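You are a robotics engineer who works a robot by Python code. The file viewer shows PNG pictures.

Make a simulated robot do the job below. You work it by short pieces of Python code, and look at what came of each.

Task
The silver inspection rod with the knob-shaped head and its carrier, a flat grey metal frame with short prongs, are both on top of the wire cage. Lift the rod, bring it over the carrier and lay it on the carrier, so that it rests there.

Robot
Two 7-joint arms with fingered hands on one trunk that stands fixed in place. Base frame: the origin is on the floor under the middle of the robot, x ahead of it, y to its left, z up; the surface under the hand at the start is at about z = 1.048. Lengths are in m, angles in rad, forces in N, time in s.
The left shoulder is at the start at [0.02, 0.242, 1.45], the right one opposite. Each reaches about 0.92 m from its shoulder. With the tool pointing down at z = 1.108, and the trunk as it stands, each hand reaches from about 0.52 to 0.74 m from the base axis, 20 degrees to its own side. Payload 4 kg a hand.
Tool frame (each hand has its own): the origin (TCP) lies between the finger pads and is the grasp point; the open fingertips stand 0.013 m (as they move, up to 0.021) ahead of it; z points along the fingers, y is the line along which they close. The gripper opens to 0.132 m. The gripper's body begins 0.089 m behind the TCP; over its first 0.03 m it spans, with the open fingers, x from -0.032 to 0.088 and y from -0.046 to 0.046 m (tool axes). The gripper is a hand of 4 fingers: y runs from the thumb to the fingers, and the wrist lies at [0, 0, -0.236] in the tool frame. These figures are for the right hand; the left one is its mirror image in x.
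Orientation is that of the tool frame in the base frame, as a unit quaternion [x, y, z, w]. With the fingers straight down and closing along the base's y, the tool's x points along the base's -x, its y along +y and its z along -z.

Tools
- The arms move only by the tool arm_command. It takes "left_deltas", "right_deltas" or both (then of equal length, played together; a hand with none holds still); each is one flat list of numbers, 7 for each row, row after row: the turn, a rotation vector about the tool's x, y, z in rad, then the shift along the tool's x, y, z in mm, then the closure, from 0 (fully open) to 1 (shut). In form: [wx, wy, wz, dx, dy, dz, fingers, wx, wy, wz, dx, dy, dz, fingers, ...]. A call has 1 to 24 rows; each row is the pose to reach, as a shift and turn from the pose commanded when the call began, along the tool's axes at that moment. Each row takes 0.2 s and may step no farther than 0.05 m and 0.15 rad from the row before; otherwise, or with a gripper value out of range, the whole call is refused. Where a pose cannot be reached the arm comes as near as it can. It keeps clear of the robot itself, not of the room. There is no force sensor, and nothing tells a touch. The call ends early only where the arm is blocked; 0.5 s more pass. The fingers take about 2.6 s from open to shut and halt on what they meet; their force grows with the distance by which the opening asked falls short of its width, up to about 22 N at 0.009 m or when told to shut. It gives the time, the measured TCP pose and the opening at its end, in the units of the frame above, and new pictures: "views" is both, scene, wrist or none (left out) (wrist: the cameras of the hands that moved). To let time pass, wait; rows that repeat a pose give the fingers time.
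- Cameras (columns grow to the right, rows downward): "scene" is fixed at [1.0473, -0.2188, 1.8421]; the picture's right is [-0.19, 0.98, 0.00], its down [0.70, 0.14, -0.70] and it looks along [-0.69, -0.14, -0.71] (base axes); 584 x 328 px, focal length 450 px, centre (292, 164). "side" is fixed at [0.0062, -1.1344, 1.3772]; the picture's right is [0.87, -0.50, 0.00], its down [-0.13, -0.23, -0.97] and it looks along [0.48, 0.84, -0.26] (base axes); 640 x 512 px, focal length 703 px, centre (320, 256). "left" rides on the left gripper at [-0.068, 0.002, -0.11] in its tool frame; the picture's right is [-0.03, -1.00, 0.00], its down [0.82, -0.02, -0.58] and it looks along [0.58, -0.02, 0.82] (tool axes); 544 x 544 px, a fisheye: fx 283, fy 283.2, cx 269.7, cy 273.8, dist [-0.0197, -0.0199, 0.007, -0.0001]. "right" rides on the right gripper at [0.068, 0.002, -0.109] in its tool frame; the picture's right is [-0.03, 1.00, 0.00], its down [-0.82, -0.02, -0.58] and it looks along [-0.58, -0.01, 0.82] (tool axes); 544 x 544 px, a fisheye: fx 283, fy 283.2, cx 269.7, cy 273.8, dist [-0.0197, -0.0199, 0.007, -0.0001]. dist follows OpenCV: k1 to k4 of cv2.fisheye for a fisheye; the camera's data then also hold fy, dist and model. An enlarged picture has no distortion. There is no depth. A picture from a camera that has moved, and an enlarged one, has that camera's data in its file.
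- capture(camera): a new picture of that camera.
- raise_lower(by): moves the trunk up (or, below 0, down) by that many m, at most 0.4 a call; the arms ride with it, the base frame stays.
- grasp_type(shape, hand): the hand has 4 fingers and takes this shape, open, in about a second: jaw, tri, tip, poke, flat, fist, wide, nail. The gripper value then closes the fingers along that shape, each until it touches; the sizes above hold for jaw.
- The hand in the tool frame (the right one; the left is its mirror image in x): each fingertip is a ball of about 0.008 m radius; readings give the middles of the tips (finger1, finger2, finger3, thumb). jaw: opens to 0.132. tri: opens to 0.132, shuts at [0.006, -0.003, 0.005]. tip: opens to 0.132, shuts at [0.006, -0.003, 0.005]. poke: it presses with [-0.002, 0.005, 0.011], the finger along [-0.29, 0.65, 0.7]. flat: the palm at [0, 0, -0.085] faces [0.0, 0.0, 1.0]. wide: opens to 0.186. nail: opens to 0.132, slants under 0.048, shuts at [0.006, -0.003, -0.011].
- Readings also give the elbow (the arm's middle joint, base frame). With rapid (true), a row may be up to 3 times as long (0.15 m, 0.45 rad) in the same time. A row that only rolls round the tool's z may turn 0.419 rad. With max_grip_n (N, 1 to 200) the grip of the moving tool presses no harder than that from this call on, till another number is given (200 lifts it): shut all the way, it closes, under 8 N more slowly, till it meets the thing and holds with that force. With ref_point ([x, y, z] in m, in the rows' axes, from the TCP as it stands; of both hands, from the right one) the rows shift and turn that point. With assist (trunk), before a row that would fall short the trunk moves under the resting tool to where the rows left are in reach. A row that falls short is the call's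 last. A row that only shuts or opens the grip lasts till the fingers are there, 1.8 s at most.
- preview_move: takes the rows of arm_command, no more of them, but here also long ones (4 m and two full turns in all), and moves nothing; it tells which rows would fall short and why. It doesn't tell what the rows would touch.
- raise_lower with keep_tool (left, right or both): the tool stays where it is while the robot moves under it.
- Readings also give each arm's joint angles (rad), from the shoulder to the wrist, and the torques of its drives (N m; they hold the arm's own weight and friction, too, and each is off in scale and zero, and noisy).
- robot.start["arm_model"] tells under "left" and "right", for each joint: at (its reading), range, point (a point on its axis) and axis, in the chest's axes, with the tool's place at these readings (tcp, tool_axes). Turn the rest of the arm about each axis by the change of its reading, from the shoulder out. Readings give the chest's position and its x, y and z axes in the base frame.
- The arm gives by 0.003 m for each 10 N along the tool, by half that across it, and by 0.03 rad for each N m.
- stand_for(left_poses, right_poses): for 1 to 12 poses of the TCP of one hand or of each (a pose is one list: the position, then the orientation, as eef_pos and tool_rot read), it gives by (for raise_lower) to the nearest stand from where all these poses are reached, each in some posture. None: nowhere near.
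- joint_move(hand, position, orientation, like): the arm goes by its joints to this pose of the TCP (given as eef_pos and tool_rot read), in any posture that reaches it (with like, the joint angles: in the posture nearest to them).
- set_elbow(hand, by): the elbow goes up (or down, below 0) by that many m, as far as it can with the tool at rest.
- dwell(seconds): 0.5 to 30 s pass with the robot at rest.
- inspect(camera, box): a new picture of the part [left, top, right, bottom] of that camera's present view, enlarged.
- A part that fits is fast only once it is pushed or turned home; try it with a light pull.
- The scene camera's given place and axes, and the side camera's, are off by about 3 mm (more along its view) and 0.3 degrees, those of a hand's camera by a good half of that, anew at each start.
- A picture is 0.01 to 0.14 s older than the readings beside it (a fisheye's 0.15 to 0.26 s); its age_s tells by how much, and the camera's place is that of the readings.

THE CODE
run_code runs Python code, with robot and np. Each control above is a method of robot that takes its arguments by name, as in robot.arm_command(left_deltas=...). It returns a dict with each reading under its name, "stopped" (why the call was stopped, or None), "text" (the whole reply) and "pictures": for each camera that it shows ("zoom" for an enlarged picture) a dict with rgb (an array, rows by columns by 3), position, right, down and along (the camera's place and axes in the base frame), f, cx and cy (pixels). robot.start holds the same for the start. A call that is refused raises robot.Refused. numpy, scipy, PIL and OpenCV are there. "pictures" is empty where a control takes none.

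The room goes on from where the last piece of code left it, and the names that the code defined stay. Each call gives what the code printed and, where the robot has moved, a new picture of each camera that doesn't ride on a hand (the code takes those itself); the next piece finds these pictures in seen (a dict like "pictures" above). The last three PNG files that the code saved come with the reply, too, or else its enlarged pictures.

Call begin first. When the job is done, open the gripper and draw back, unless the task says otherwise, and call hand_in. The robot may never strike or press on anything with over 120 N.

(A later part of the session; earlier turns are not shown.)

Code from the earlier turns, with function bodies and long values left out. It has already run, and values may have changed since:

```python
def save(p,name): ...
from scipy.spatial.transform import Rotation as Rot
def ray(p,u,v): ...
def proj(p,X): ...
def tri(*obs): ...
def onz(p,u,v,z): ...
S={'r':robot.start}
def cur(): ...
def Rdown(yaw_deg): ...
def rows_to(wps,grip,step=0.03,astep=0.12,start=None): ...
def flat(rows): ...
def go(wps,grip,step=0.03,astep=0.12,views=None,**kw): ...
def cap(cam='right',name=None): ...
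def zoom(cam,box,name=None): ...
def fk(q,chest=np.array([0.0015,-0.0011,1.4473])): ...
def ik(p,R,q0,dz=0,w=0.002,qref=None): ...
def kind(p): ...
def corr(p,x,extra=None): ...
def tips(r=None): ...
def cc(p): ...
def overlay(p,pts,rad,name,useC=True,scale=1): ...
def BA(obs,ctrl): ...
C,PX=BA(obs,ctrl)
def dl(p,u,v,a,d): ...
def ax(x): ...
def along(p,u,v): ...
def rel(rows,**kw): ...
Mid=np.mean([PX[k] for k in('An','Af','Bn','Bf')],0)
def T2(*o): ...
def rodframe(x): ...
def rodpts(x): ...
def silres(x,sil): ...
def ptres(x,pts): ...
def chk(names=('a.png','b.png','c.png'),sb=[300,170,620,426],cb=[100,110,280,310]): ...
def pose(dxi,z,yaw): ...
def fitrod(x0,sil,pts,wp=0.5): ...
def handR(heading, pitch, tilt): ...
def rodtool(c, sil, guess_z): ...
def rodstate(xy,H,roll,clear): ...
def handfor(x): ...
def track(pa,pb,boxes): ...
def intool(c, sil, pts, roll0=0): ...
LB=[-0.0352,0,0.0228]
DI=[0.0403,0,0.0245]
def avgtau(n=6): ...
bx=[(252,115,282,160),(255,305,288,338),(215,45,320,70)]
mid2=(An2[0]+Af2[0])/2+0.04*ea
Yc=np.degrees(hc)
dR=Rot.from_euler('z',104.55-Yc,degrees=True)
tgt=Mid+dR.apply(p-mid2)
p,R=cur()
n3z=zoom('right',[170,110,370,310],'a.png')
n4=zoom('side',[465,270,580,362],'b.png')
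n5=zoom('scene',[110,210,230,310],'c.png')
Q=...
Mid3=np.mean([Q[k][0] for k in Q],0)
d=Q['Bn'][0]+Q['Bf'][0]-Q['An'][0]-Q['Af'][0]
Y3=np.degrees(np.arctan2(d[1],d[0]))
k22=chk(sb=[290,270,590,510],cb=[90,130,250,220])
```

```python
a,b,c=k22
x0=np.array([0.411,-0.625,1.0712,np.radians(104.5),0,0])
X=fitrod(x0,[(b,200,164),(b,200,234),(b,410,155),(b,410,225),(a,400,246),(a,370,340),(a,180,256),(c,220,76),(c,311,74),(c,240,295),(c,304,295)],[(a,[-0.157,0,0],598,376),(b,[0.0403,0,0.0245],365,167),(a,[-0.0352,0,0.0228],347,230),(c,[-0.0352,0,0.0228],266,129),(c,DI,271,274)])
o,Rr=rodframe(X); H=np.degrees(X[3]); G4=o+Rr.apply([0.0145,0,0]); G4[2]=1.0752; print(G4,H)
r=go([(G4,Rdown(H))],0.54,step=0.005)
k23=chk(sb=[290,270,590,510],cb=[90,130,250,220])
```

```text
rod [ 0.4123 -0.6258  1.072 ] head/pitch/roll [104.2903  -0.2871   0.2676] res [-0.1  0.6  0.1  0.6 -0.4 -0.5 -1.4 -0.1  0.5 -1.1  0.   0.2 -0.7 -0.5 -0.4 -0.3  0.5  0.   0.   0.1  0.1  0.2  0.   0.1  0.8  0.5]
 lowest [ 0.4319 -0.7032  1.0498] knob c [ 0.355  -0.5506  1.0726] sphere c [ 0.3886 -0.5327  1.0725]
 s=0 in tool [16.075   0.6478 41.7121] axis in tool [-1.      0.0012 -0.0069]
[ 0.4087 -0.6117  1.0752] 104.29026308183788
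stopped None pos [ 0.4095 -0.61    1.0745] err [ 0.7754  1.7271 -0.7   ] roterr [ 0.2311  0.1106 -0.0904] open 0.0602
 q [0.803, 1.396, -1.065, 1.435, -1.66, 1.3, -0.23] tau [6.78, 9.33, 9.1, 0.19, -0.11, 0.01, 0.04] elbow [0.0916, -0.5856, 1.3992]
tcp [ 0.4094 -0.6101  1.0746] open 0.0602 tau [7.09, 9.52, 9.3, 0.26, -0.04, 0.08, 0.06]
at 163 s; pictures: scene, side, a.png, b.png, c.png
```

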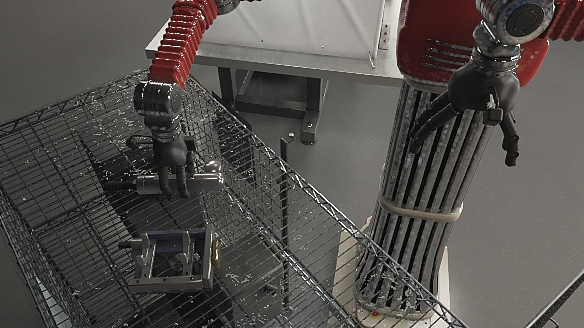

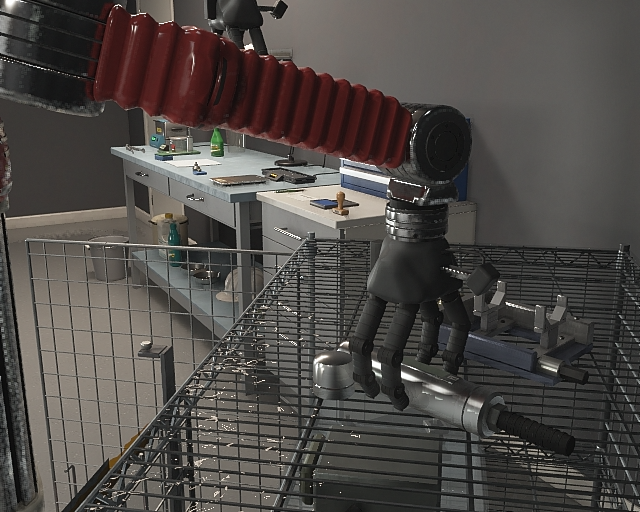

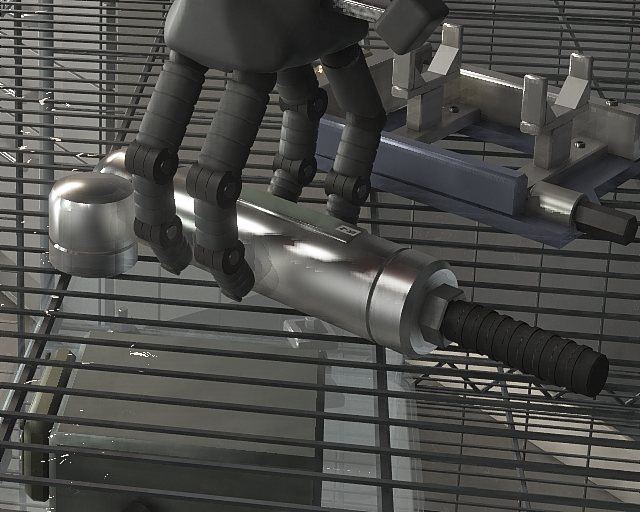

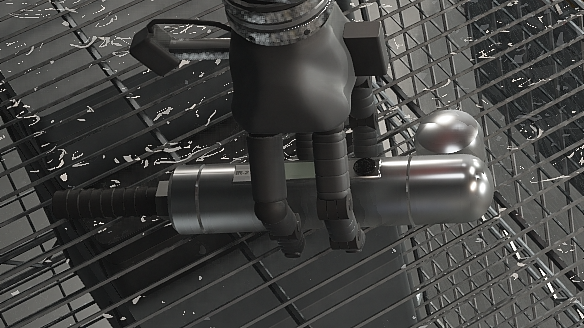

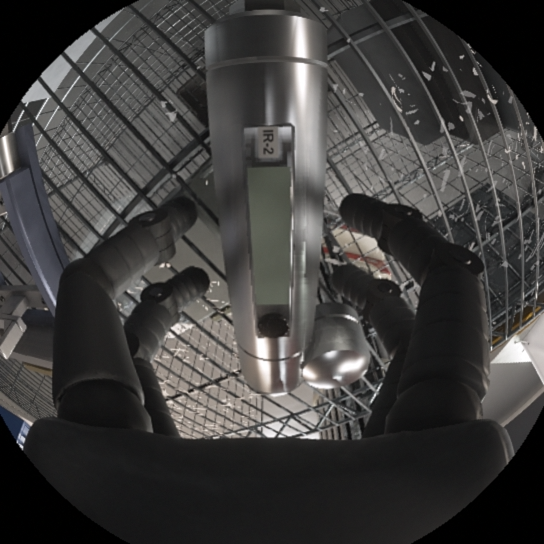

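```python
rel([[0,0,0,0,0.9,-0.4,0.58]])
r=rel([[0,0,0,0,0,0,g] for g in (0.61,0.64,0.67,0.70,0.73,0.77,0.85)])
Pq,Rq=cur(); oX,RX=rodframe(X); print('rod s=0 in tool',Rq.inv().apply(oX-Pq)*1000)
cg=cap('right')
r=rel([[0,0,0,0,0,-z,0.85] for z in (1.5,3,5,7)])
S['r']=robot.dwell(seconds=1.0); c=cap('right'); print(track(cg,c,bx),S['r']['right_opening'])
if S['r']['right_opening']>0.037:
    r=go([([Pq[0],Pq[1],1.163],Rdown(Y3))],0.85,step=0.006)
k24=chk(sb=[290,200,590,440],cb=[90,110,250,220]); print(track(cg,k24[2],bx))
```

```text
stopped None pos [ 0.4091 -0.6106  1.0753] open 0.0506 tau [6.63, 9.37, 9.05, 0.36, 0.09, -0.01, 0.05]
stopped None pos [ 0.4091 -0.6104  1.0749] open 0.0402 tau [6.73, 9.27, 9.44, -0.01, -0.09, 0.12, 0.08]
rod s=0 in tool [15.6864  0.7278  2.9107]
stopped None pos [ 0.4082 -0.6123  1.0815] open 0.04 tau [8.12, 9.87, 11.04, 0.3, 0.1, 0.19, 0.03]
[(0.5, 0.25, 0.95), (0.25, -0.5, 0.94), (0.5, 0.25, 1.0)] 0.04
stopped None pos [ 0.4089 -0.6101  1.1644] err [-0.2  0.3  1.4] roterr [-0.2785 -0.3639 -0.1313] open 0.04
 q [0.911, 1.454, -0.972, 1.506, -1.634, 1.513, -0.234] tau [7.81, 9.19, 11.44, 0.54, -0.05, 0.1, 0.06] elbow [0.0839, -0.5907, 1.4251]
tcp [ 0.4103 -0.6102  1.1652] open 0.04 tau [7.68, 9.09, 11.51, 0.42, -0.01, 0.1, 0.04]
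[(0.75, 0.25, 0.93), (-0.5, -0.5, 0.87), (1.0, 0.5, 0.99)]
at 171 s; pictures: scene, side, a.png, b.png, c.png
```

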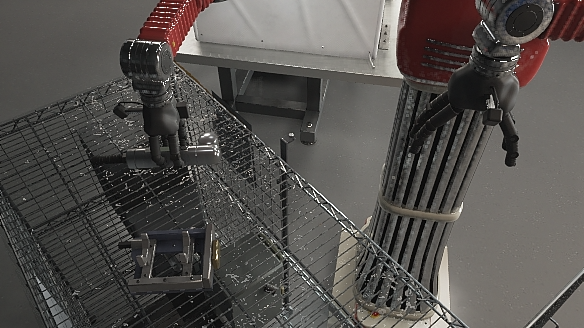

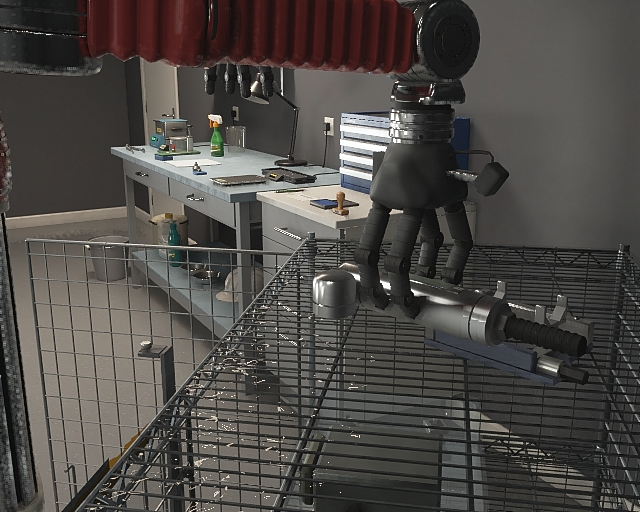

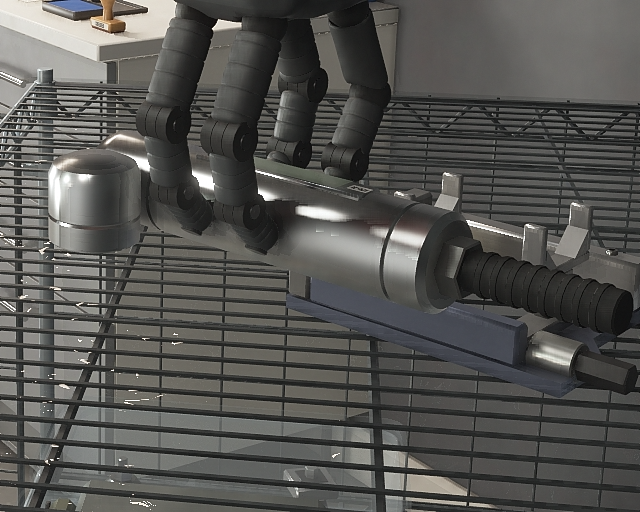

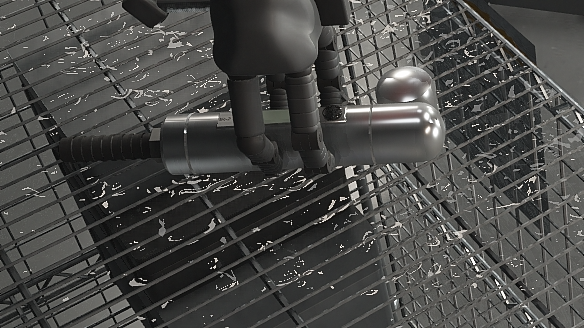

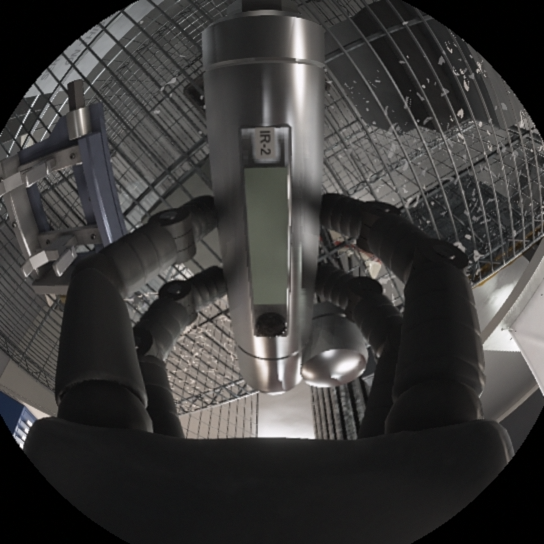

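```python
ea=np.array([np.cos(np.radians(Y3)),np.sin(np.radians(Y3)),0]); el_=np.array([ea[1],-ea[0],0])
Tg=Mid3+0.002*ea; p,R=cur()
for f in (0.35,0.7,1.0):
    q=p+(Tg-p)*f; q[2]=1.162
    r=go([(q,Rdown(Y3))],0.85,step=0.006)
    if abs(r['right_opening']-0.04)>0.002: print('grip changed'); break
k25=chk(sb=[430,210,640,378],cb=[80,190,250,310]); print(track(cg,k25[2],bx))
```

```text
stopped None pos [ 0.4782 -0.5941  1.16  ] err [-0.118  -1.3846 -2.    ] roterr [0.1393 0.182  0.0293] open 0.04
 q [1.014, 1.232, -0.955, 1.307, -1.765, 1.6, -0.25] tau [10.45, 6.85, 10.73, 0.93, -0.02, 0.12, 0.02] elbow [0.1482, -0.5674, 1.3919]
stopped None pos [ 0.5443 -0.5733  1.1613] err [-2.036   1.9307 -0.7   ] roterr [0.1393 0.182  0.0293] open 0.04
 q [1.154, 1.012, -0.981, 1.042, -1.874, 1.651, -0.312] tau [12.94, 5.25, 8.64, 2.03, -0.2, 0.17, 0.06] elbow [0.2177, -0.5289, 1.3832]
stopped None pos [ 0.6061 -0.5606  1.164 ] err [ 1.4628 -0.3561  2.    ] roterr [-0.      0.      0.0293] open 0.04
 q [1.316, 0.759, -1.033, 0.614, -1.97, 1.618, -0.469] tau [15.91, 2.47, 5.56, 2.46, -0.15, 0.04, 0.05] elbow [0.2912, -0.4687, 1.3966]
tcp [ 0.6063 -0.5604  1.164 ] open 0.04 tau [15.02, 2.92, 5.98, 2.48, -0.03, 0.1, 0.04]
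[(0.75, 0.25, 0.77), (0.25, -1.0, 0.92), (0.5, 0.0, 0.97)]
at 181 s; pictures: scene, side, a.png, b.png, c.png
```

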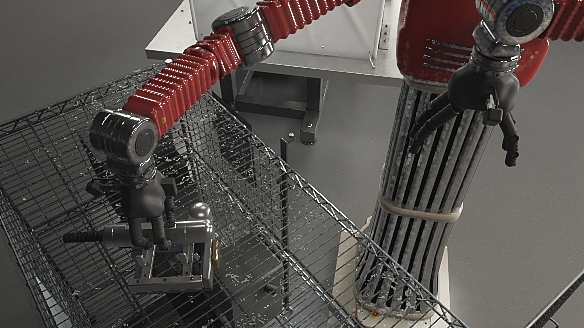

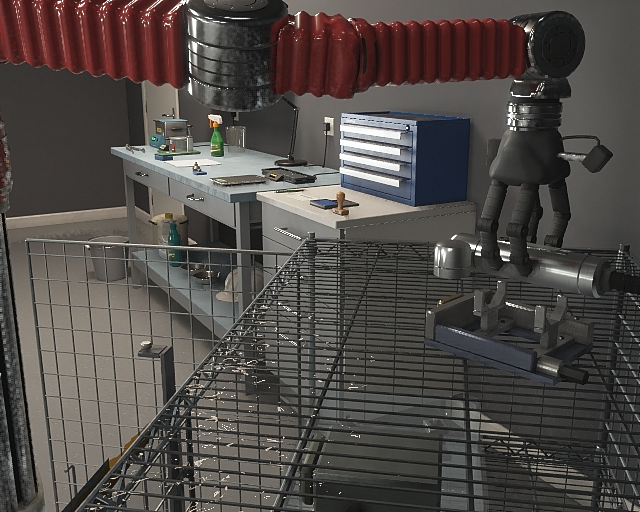

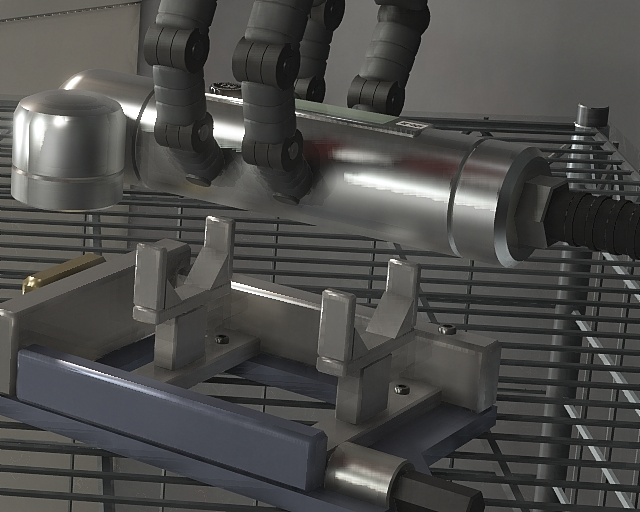

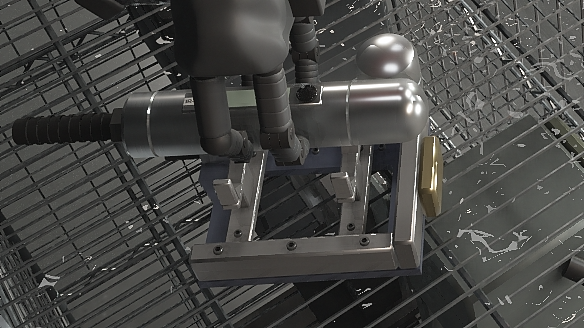

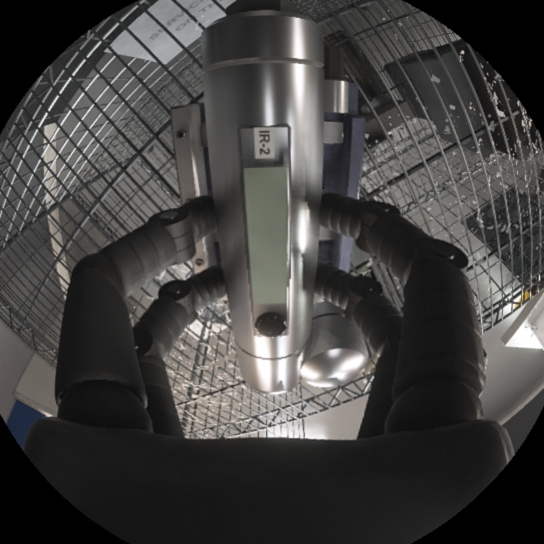

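```python
a,b,c=k25
def relsad(X):
    o,R=rodframe(X); d=R.apply([1,0,0])
    for nm,al in(('A',-0.04),('B',0.04)):
        s_=((Mid3+al*ea-o)@ea)/(d@ea); P=o+s_*d; print(' saddle',nm,'s %.1f lateral %.1f z %.4f'%(s_*1000,(P-Mid3)@el_*1000,P[2]))
x0=np.array([0.61,-0.575,1.16,np.radians(105),0,0])
X=fitrod(x0,[(b,150,92),(b,150,158),(b,348,83),(b,348,145),(a,484,139),(a,460,257),(a,150,189),(a,130,74)],[(b,DI,309,93),(a,DI,227,88),(a,LB,410,124),(c,LB,264,143),(c,DI,270,324),(a,[0.087,0.037,-0.0218],67,200)])
relsad(X)
overlay(a,rodpts(X),0,'a.png');overlay(b,rodpts(X),0,'b.png',scale=2)
p,R=cur(); print('tcp lateral/along',(p-Mid3)@el_*1000,(p-Mid3)@ea*1000)
```

```text
rod [ 0.6104 -0.5747  1.1583] head/pitch/roll [105.4595   0.3776  -0.3186] res [ 0.2  0.1 -0.9 -1.1 -0.2 -0.2 -0.1  0.3  0.4 -0.6 -0.   0.1 -0.   0.1  0.1 -0.2 -0.1 -0.4  0.3  0.  -0.6  0.4  0.6  0.1  0.1  0.3]
 lowest [ 0.5351 -0.4888  1.1355] knob c [ 0.5516 -0.5007  1.1575] sphere c [ 0.5848 -0.4822  1.1577]
 s=0 in tool [14.909  -0.2488  5.7155] axis in tool [-1.      0.006   0.0066]
 saddle A s -26.5 lateral 2.0 z 1.1585
 saddle B s 53.5 lateral 1.5 z 1.1579
tcp lateral/along 1.5642900232227277 1.4149092525167961
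at 181 s; pictures: a.png, b.png
```

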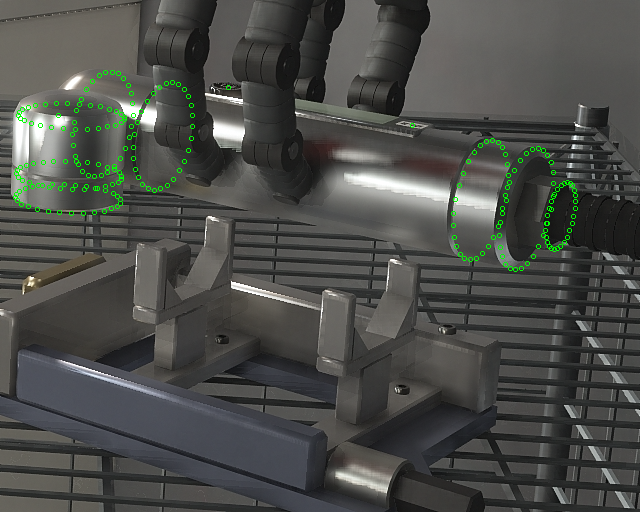

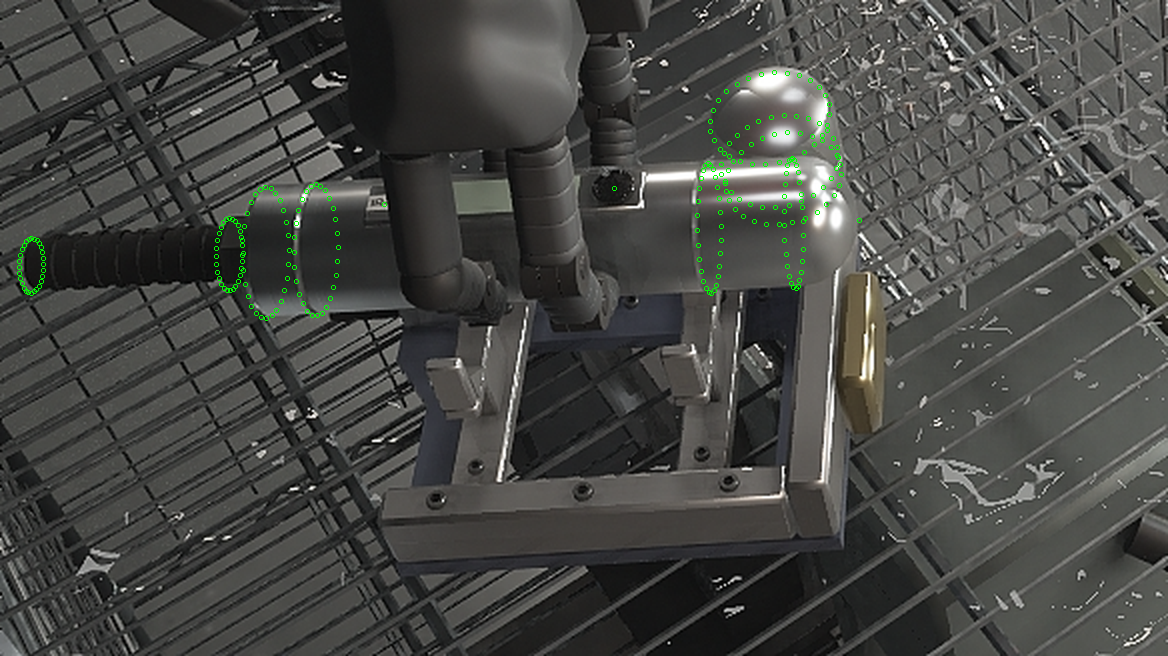

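```python
r=rel([[0,0,0,0,min(1.8,0.6*(i+1)),z,0.85] for i,z in enumerate(np.arange(3,31,3.0))])
k26=chk(sb=[430,230,640,398],cb=[80,200,250,310]); print(track(cg,k26[2],bx))
p,R=cur(); print('tcp lateral/along',(p-Mid3)@el_*1000,(p-Mid3)@ea*1000)
```

```text
stopped None pos [ 0.6034 -0.5609  1.132 ] open 0.04 tau [15.35, 3.0, 5.92, 1.88, -0.05, 0.04, 0.02]
tcp [ 0.6035 -0.5606  1.132 ] open 0.04 tau [15.63, 3.22, 5.86, 2.31, -0.04, 0.13, 0.04]
[(0.75, 0.25, 0.78), (0.25, -1.25, 0.91), (0.25, 0.0, 0.98)]
tcp lateral/along -1.190724795259761 1.953326702031025
at 184 s; pictures: scene, side, a.png, b.png, c.png
```

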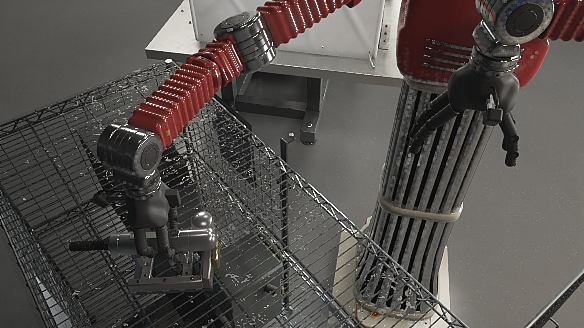

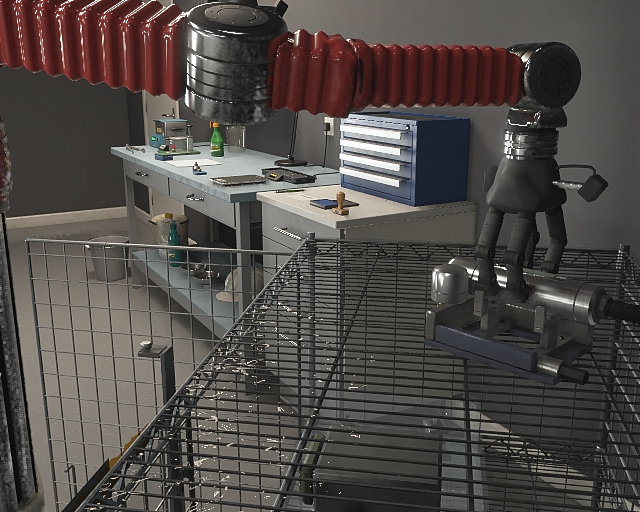

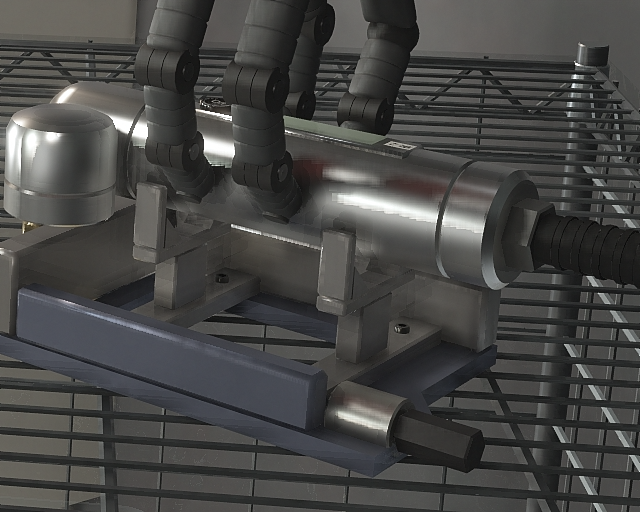

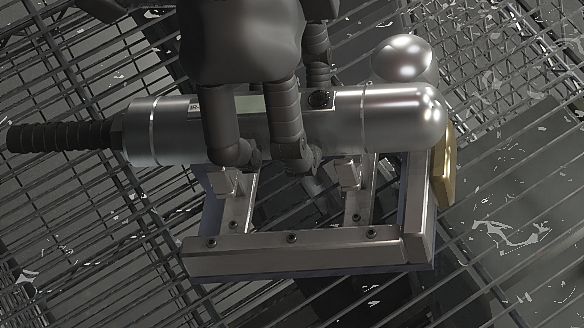

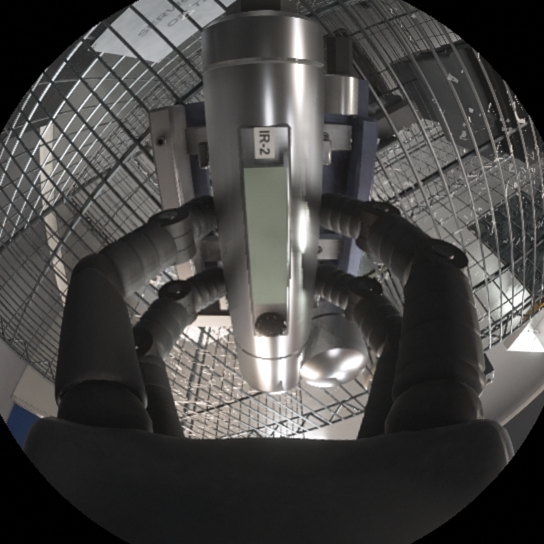

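```python
tb=avgtau(4)
r=rel([[0,0,0,0,-0.6,z,0.85] for z in (1.5,3,4.5,6,7,8,9)])
ta=avgtau(4); print(tb,ta,ta-tb)
k27=chk(sb=[430,230,640,398],cb=[80,200,250,310]); print(track(k26[2],k27[2],bx))
```

```text
stopped None pos [ 0.6056 -0.561   1.1235] open 0.04 tau [15.81, 3.37, 5.37, 2.42, -0.08, 0.12, 0.07]
[15.305   3.41    5.7725  2.4275 -0.0275  0.0975  0.0475] [15.43    3.3075  5.59    2.3525 -0.02    0.0975  0.03  ] [ 0.125  -0.1025 -0.1825 -0.075   0.0075  0.     -0.0175]
tcp [ 0.6055 -0.561   1.1236] open 0.0397 tau [15.45, 3.31, 5.53, 2.19, -0.03, 0.11, 0.07]
[(-0.25, -0.25, 0.99), (-0.25, 0.0, 0.98), (-0.25, 0.0, 1.0)]
at 190 s; pictures: scene, side, a.png, b.png, c.png
```

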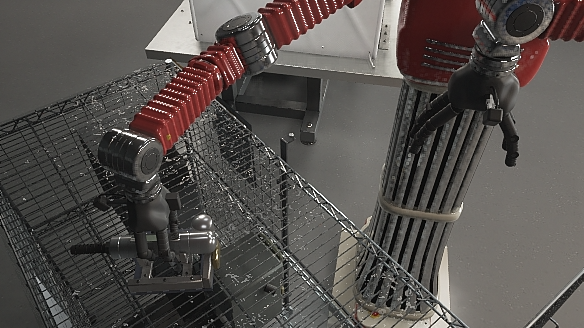

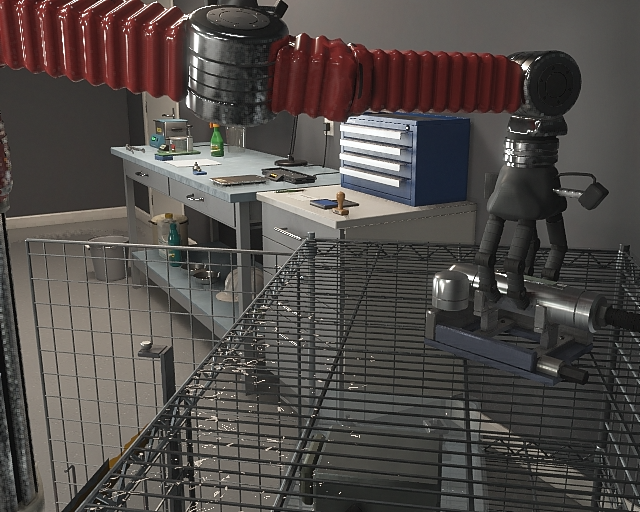

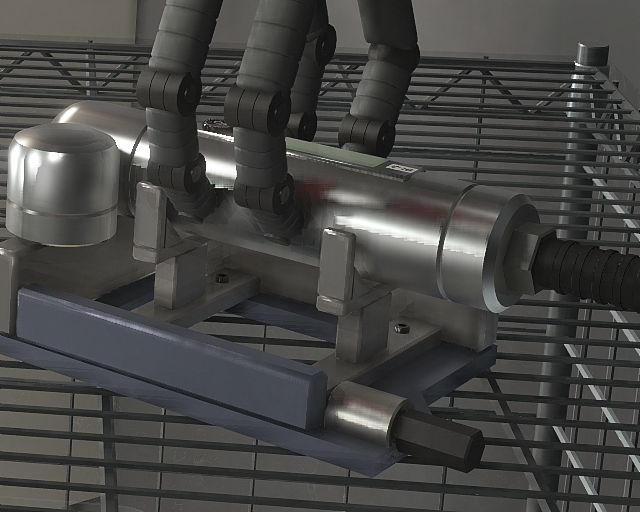

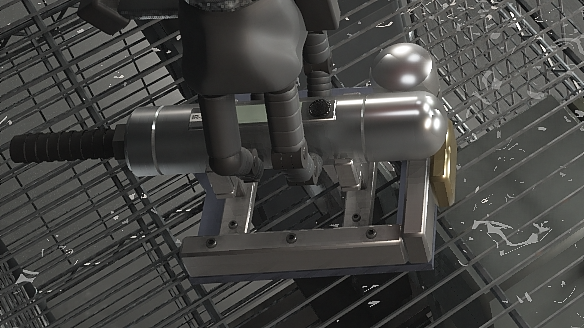

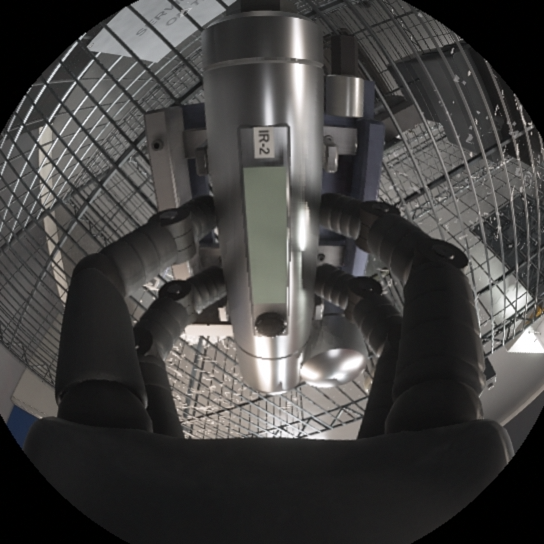

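```python
r=rel([[0,0,0,0,0.5,z,0.85] for z in (0.8,1.5,2.2)])
tc=avgtau(4); print(tc-tb, cur()[0])
```

```text
stopped None pos [ 0.6045 -0.5611  1.122 ] open 0.0397 tau [15.61, 2.88, 5.35, 2.22, 0.01, 0.18, 0.0]
[-0.1225 -0.1175 -0.2175 -0.06   -0.0075  0.     -0.0175] [ 0.6045 -0.561   1.122 ]
at 193 s; pictures: scene, side
```

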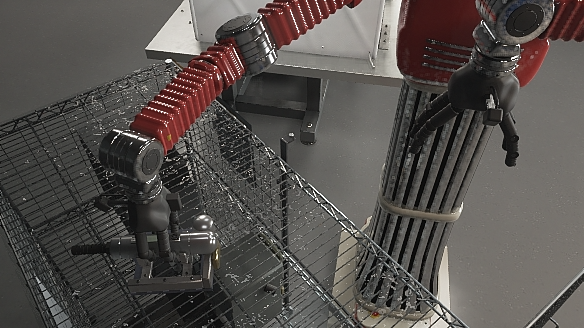

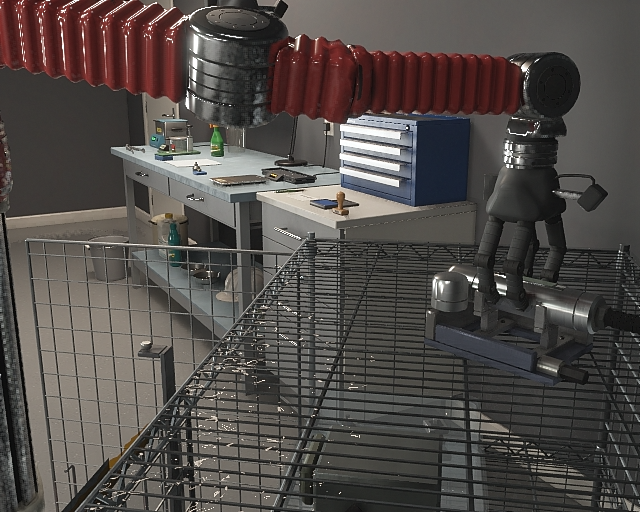

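```python
for i in range(4):
    r=rel([[0,0,0,0,0,z,0.85] for z in (0.6,1.2)])
    tc=avgtau(3); print(tc-tb, cur()[0])
    if tc[0]-tb[0]<-1.4: break
k28=chk(sb=[430,230,640,398],cb=[80,200,250,310]); print(track(k26[2],k28[2],bx))
```

```text
stopped None pos [ 0.6042 -0.5612  1.1219] open 0.0397 tau [13.11, 3.18, 4.62, 1.38, -0.37, 0.03, 0.03]
[-3.0183  0.1967 -2.0392 -1.0742 -0.3025  0.3458  0.0025] [ 0.6041 -0.5612  1.1218]
tcp [ 0.6041 -0.5612  1.1218] open 0.0397 tau [12.39, 3.63, 3.56, 1.41, -0.4, 0.51, 0.05]
[(-0.75, -0.5, 0.99), (-0.5, 0.75, 0.97), (-0.5, -0.25, 1.0)]
at 195 s; pictures: scene, side, a.png, b.png, c.png
```

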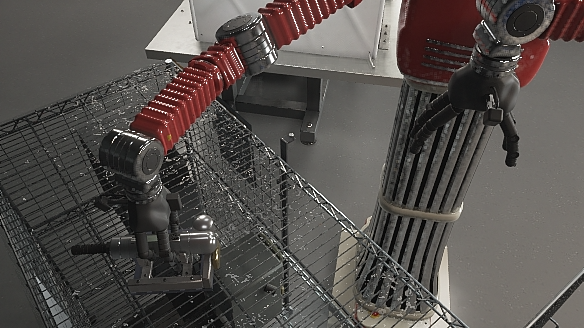

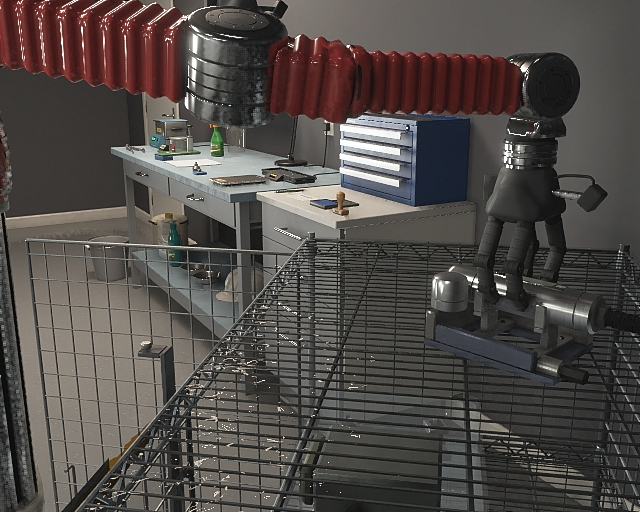

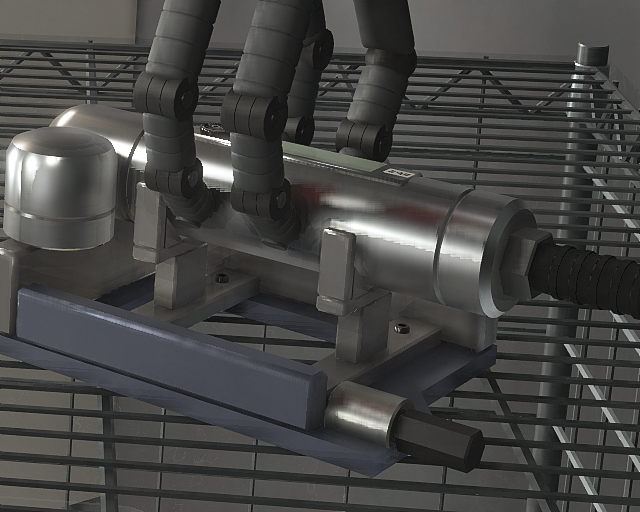

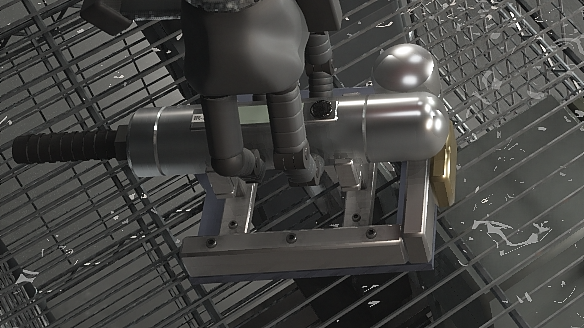

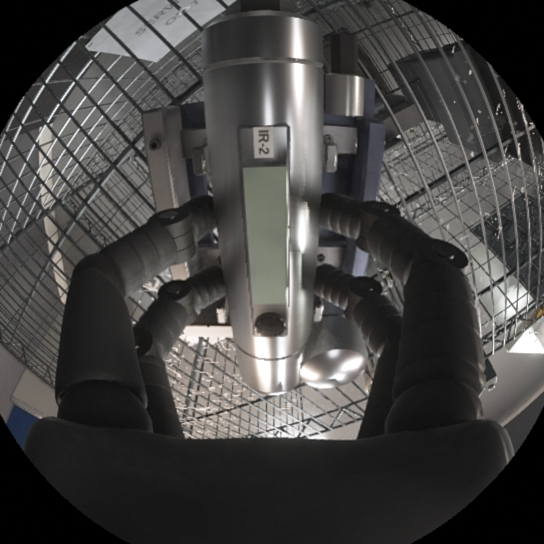

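```python
r=rel([[0,0,0,0,0,0,g] for g in (0.76,0.73,0.70,0.67,0.64,0.60,0.56,0.52)])
S['r']=robot.dwell(seconds=1.5)
k29=chk(sb=[430,230,640,398],cb=[80,200,250,310])
```

```text
stopped None pos [ 0.6028 -0.5623  1.1201] open 0.0634 tau [13.76, 2.87, 4.84, 1.8, -0.05, 0.09, 0.03]
tcp [ 0.6028 -0.5623  1.1201] open 0.0633 tau [13.72, 2.98, 4.84, 1.83, -0.04, 0.07, 0.03]
at 200 s; pictures: scene, side, a.png, b.png, c.png
```

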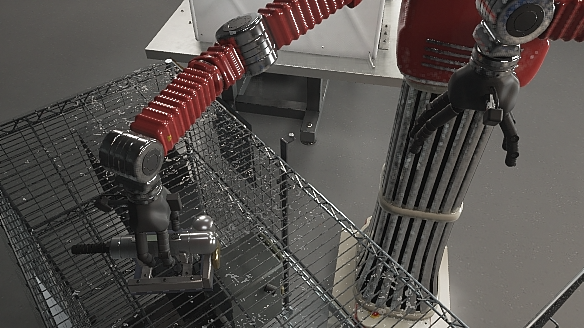

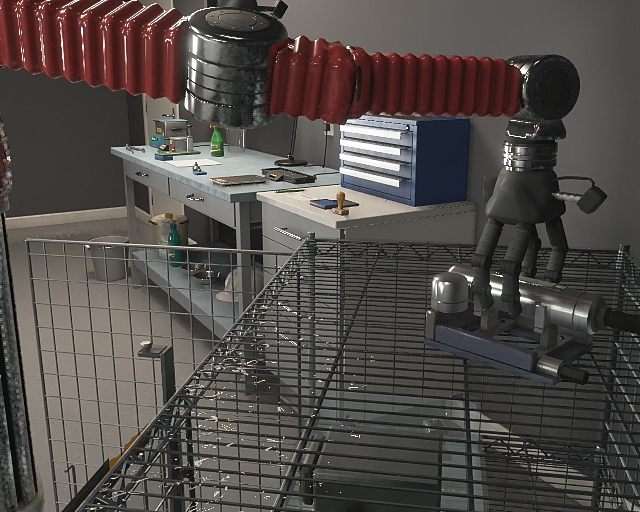

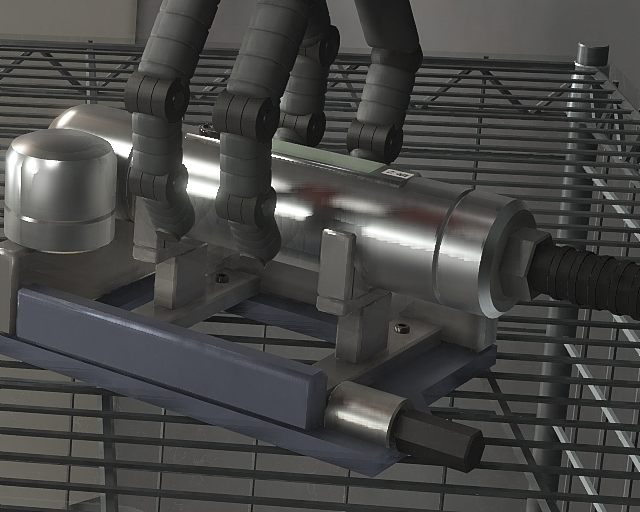

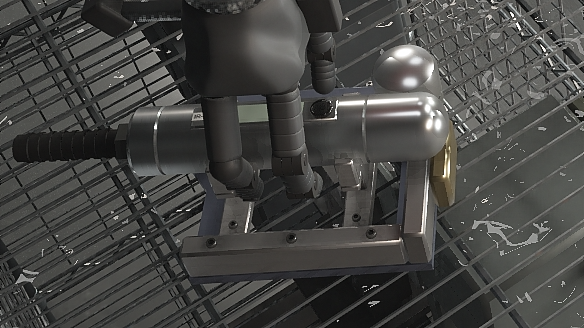

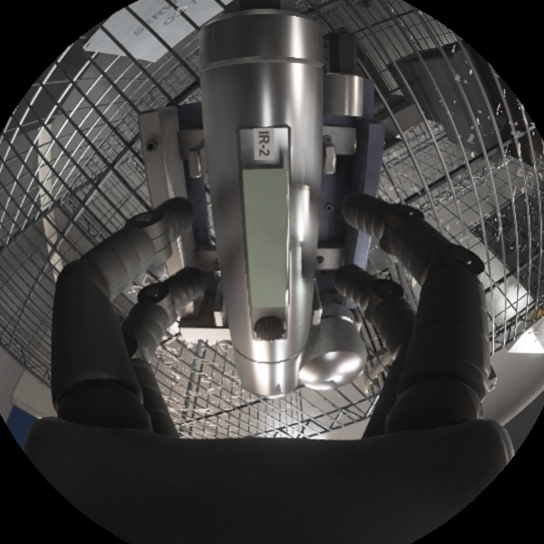

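```python
p,R=cur()
r=go([(p+[0.001,0.0003,0.012],R),(p+[0.001,0.0003,0.07],R)],0.5,step=0.005)
r=go([([0.53,-0.56,1.25],Rdown(95)),([0.45,-0.55,1.29],Rdown(80))],0.0,step=0.015)
S['r']=robot.dwell(seconds=1.5)
f1=zoom('side',[415,230,640,410]); f1b=zoom('scene',[60,195,240,310])
S['r']=robot.dwell(seconds=10)
f2=zoom('side',[415,230,640,410],'a.png'); f2b=zoom('scene',[60,195,240,310],'b.png')
print(S['r']['right_opening'],track(f1,f2,[(40,120,150,240),(440,170,530,300)]),track(f1b,f2b,[(370,50,470,170),(130,110,210,190)]))
print('carrier screws',[onz(cc(f2b),*proj(cc(f2b),PX[k]+Mid3-Mid),1.088) for k in ('s0',)])
overlay(f2b,[PX[k] for k in ('s0','s1','s2')],0,'c.png',scale=2)
```

```text
stopped None pos [ 0.6054 -0.5603  1.1898] err [ 1.6  1.7 -0.3] roterr [0. 0. 0.] open 0.0649
 q [1.358, 0.771, -1.045, 0.639, -1.963, 1.662, -0.457] tau [13.79, 1.74, 5.2, 1.9, -0.17, 0.15, 0.0] elbow [0.2921, -0.4706, 1.4076]
stopped None pos [ 0.4505 -0.5518  1.2903] err [ 0.5 -1.8  0.3] roterr [-0.3231  0.0283  0.0659] open 0.1311
 q [1.208, 1.297, -0.89, 1.524, -1.688, 1.897, 0.353] tau [8.86, 4.22, 9.25, 0.55, -0.01, 0.17, 0.0] elbow [0.1408, -0.5757, 1.4258]
0.1311 [(0.0, 0.0, 1.0), (0.0, 0.0, 1.0)] [(0.0, 0.0, 1.0), (0.0, 0.0, 1.0)]
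carrier screws [array([ 0.6465, -0.4951,  1.088 ])]
at 218 s; pictures: scene, side, a.png, b.png, c.png
```

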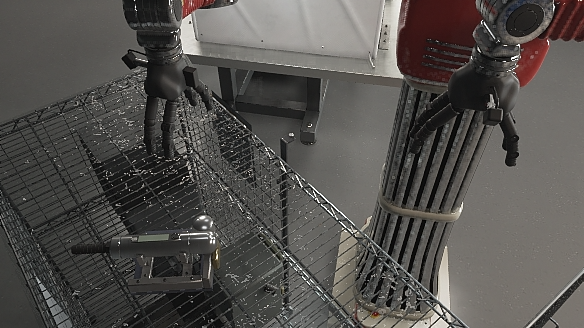

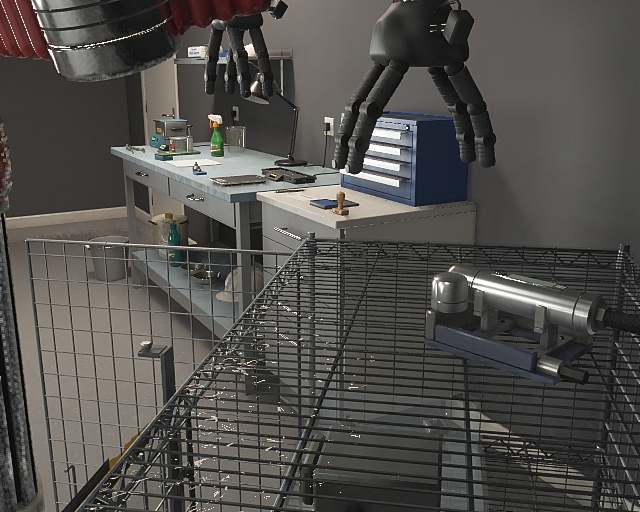

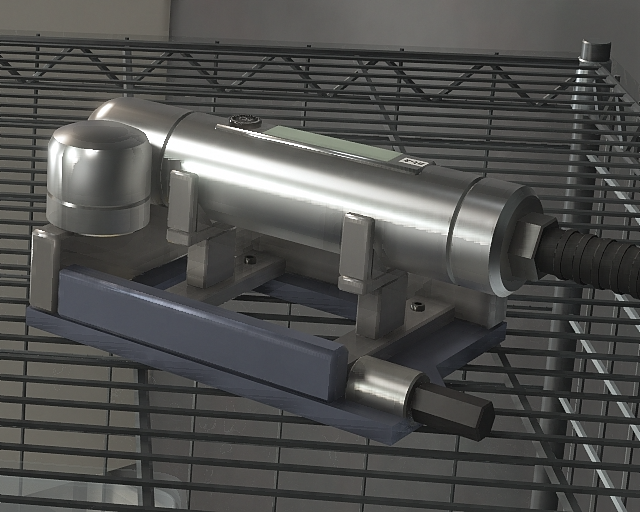

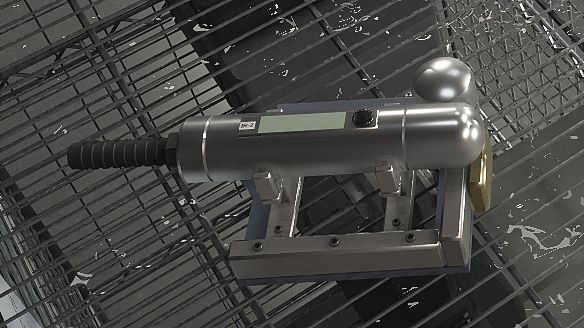

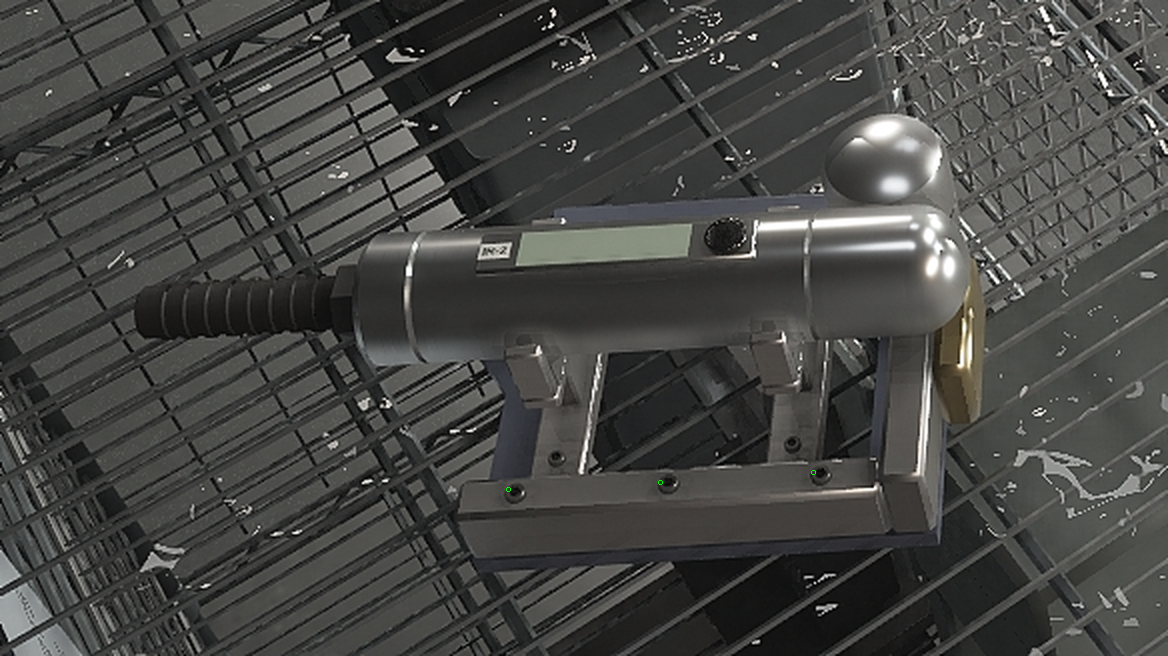

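Request:
hand_in()

```text
Handed in.
```

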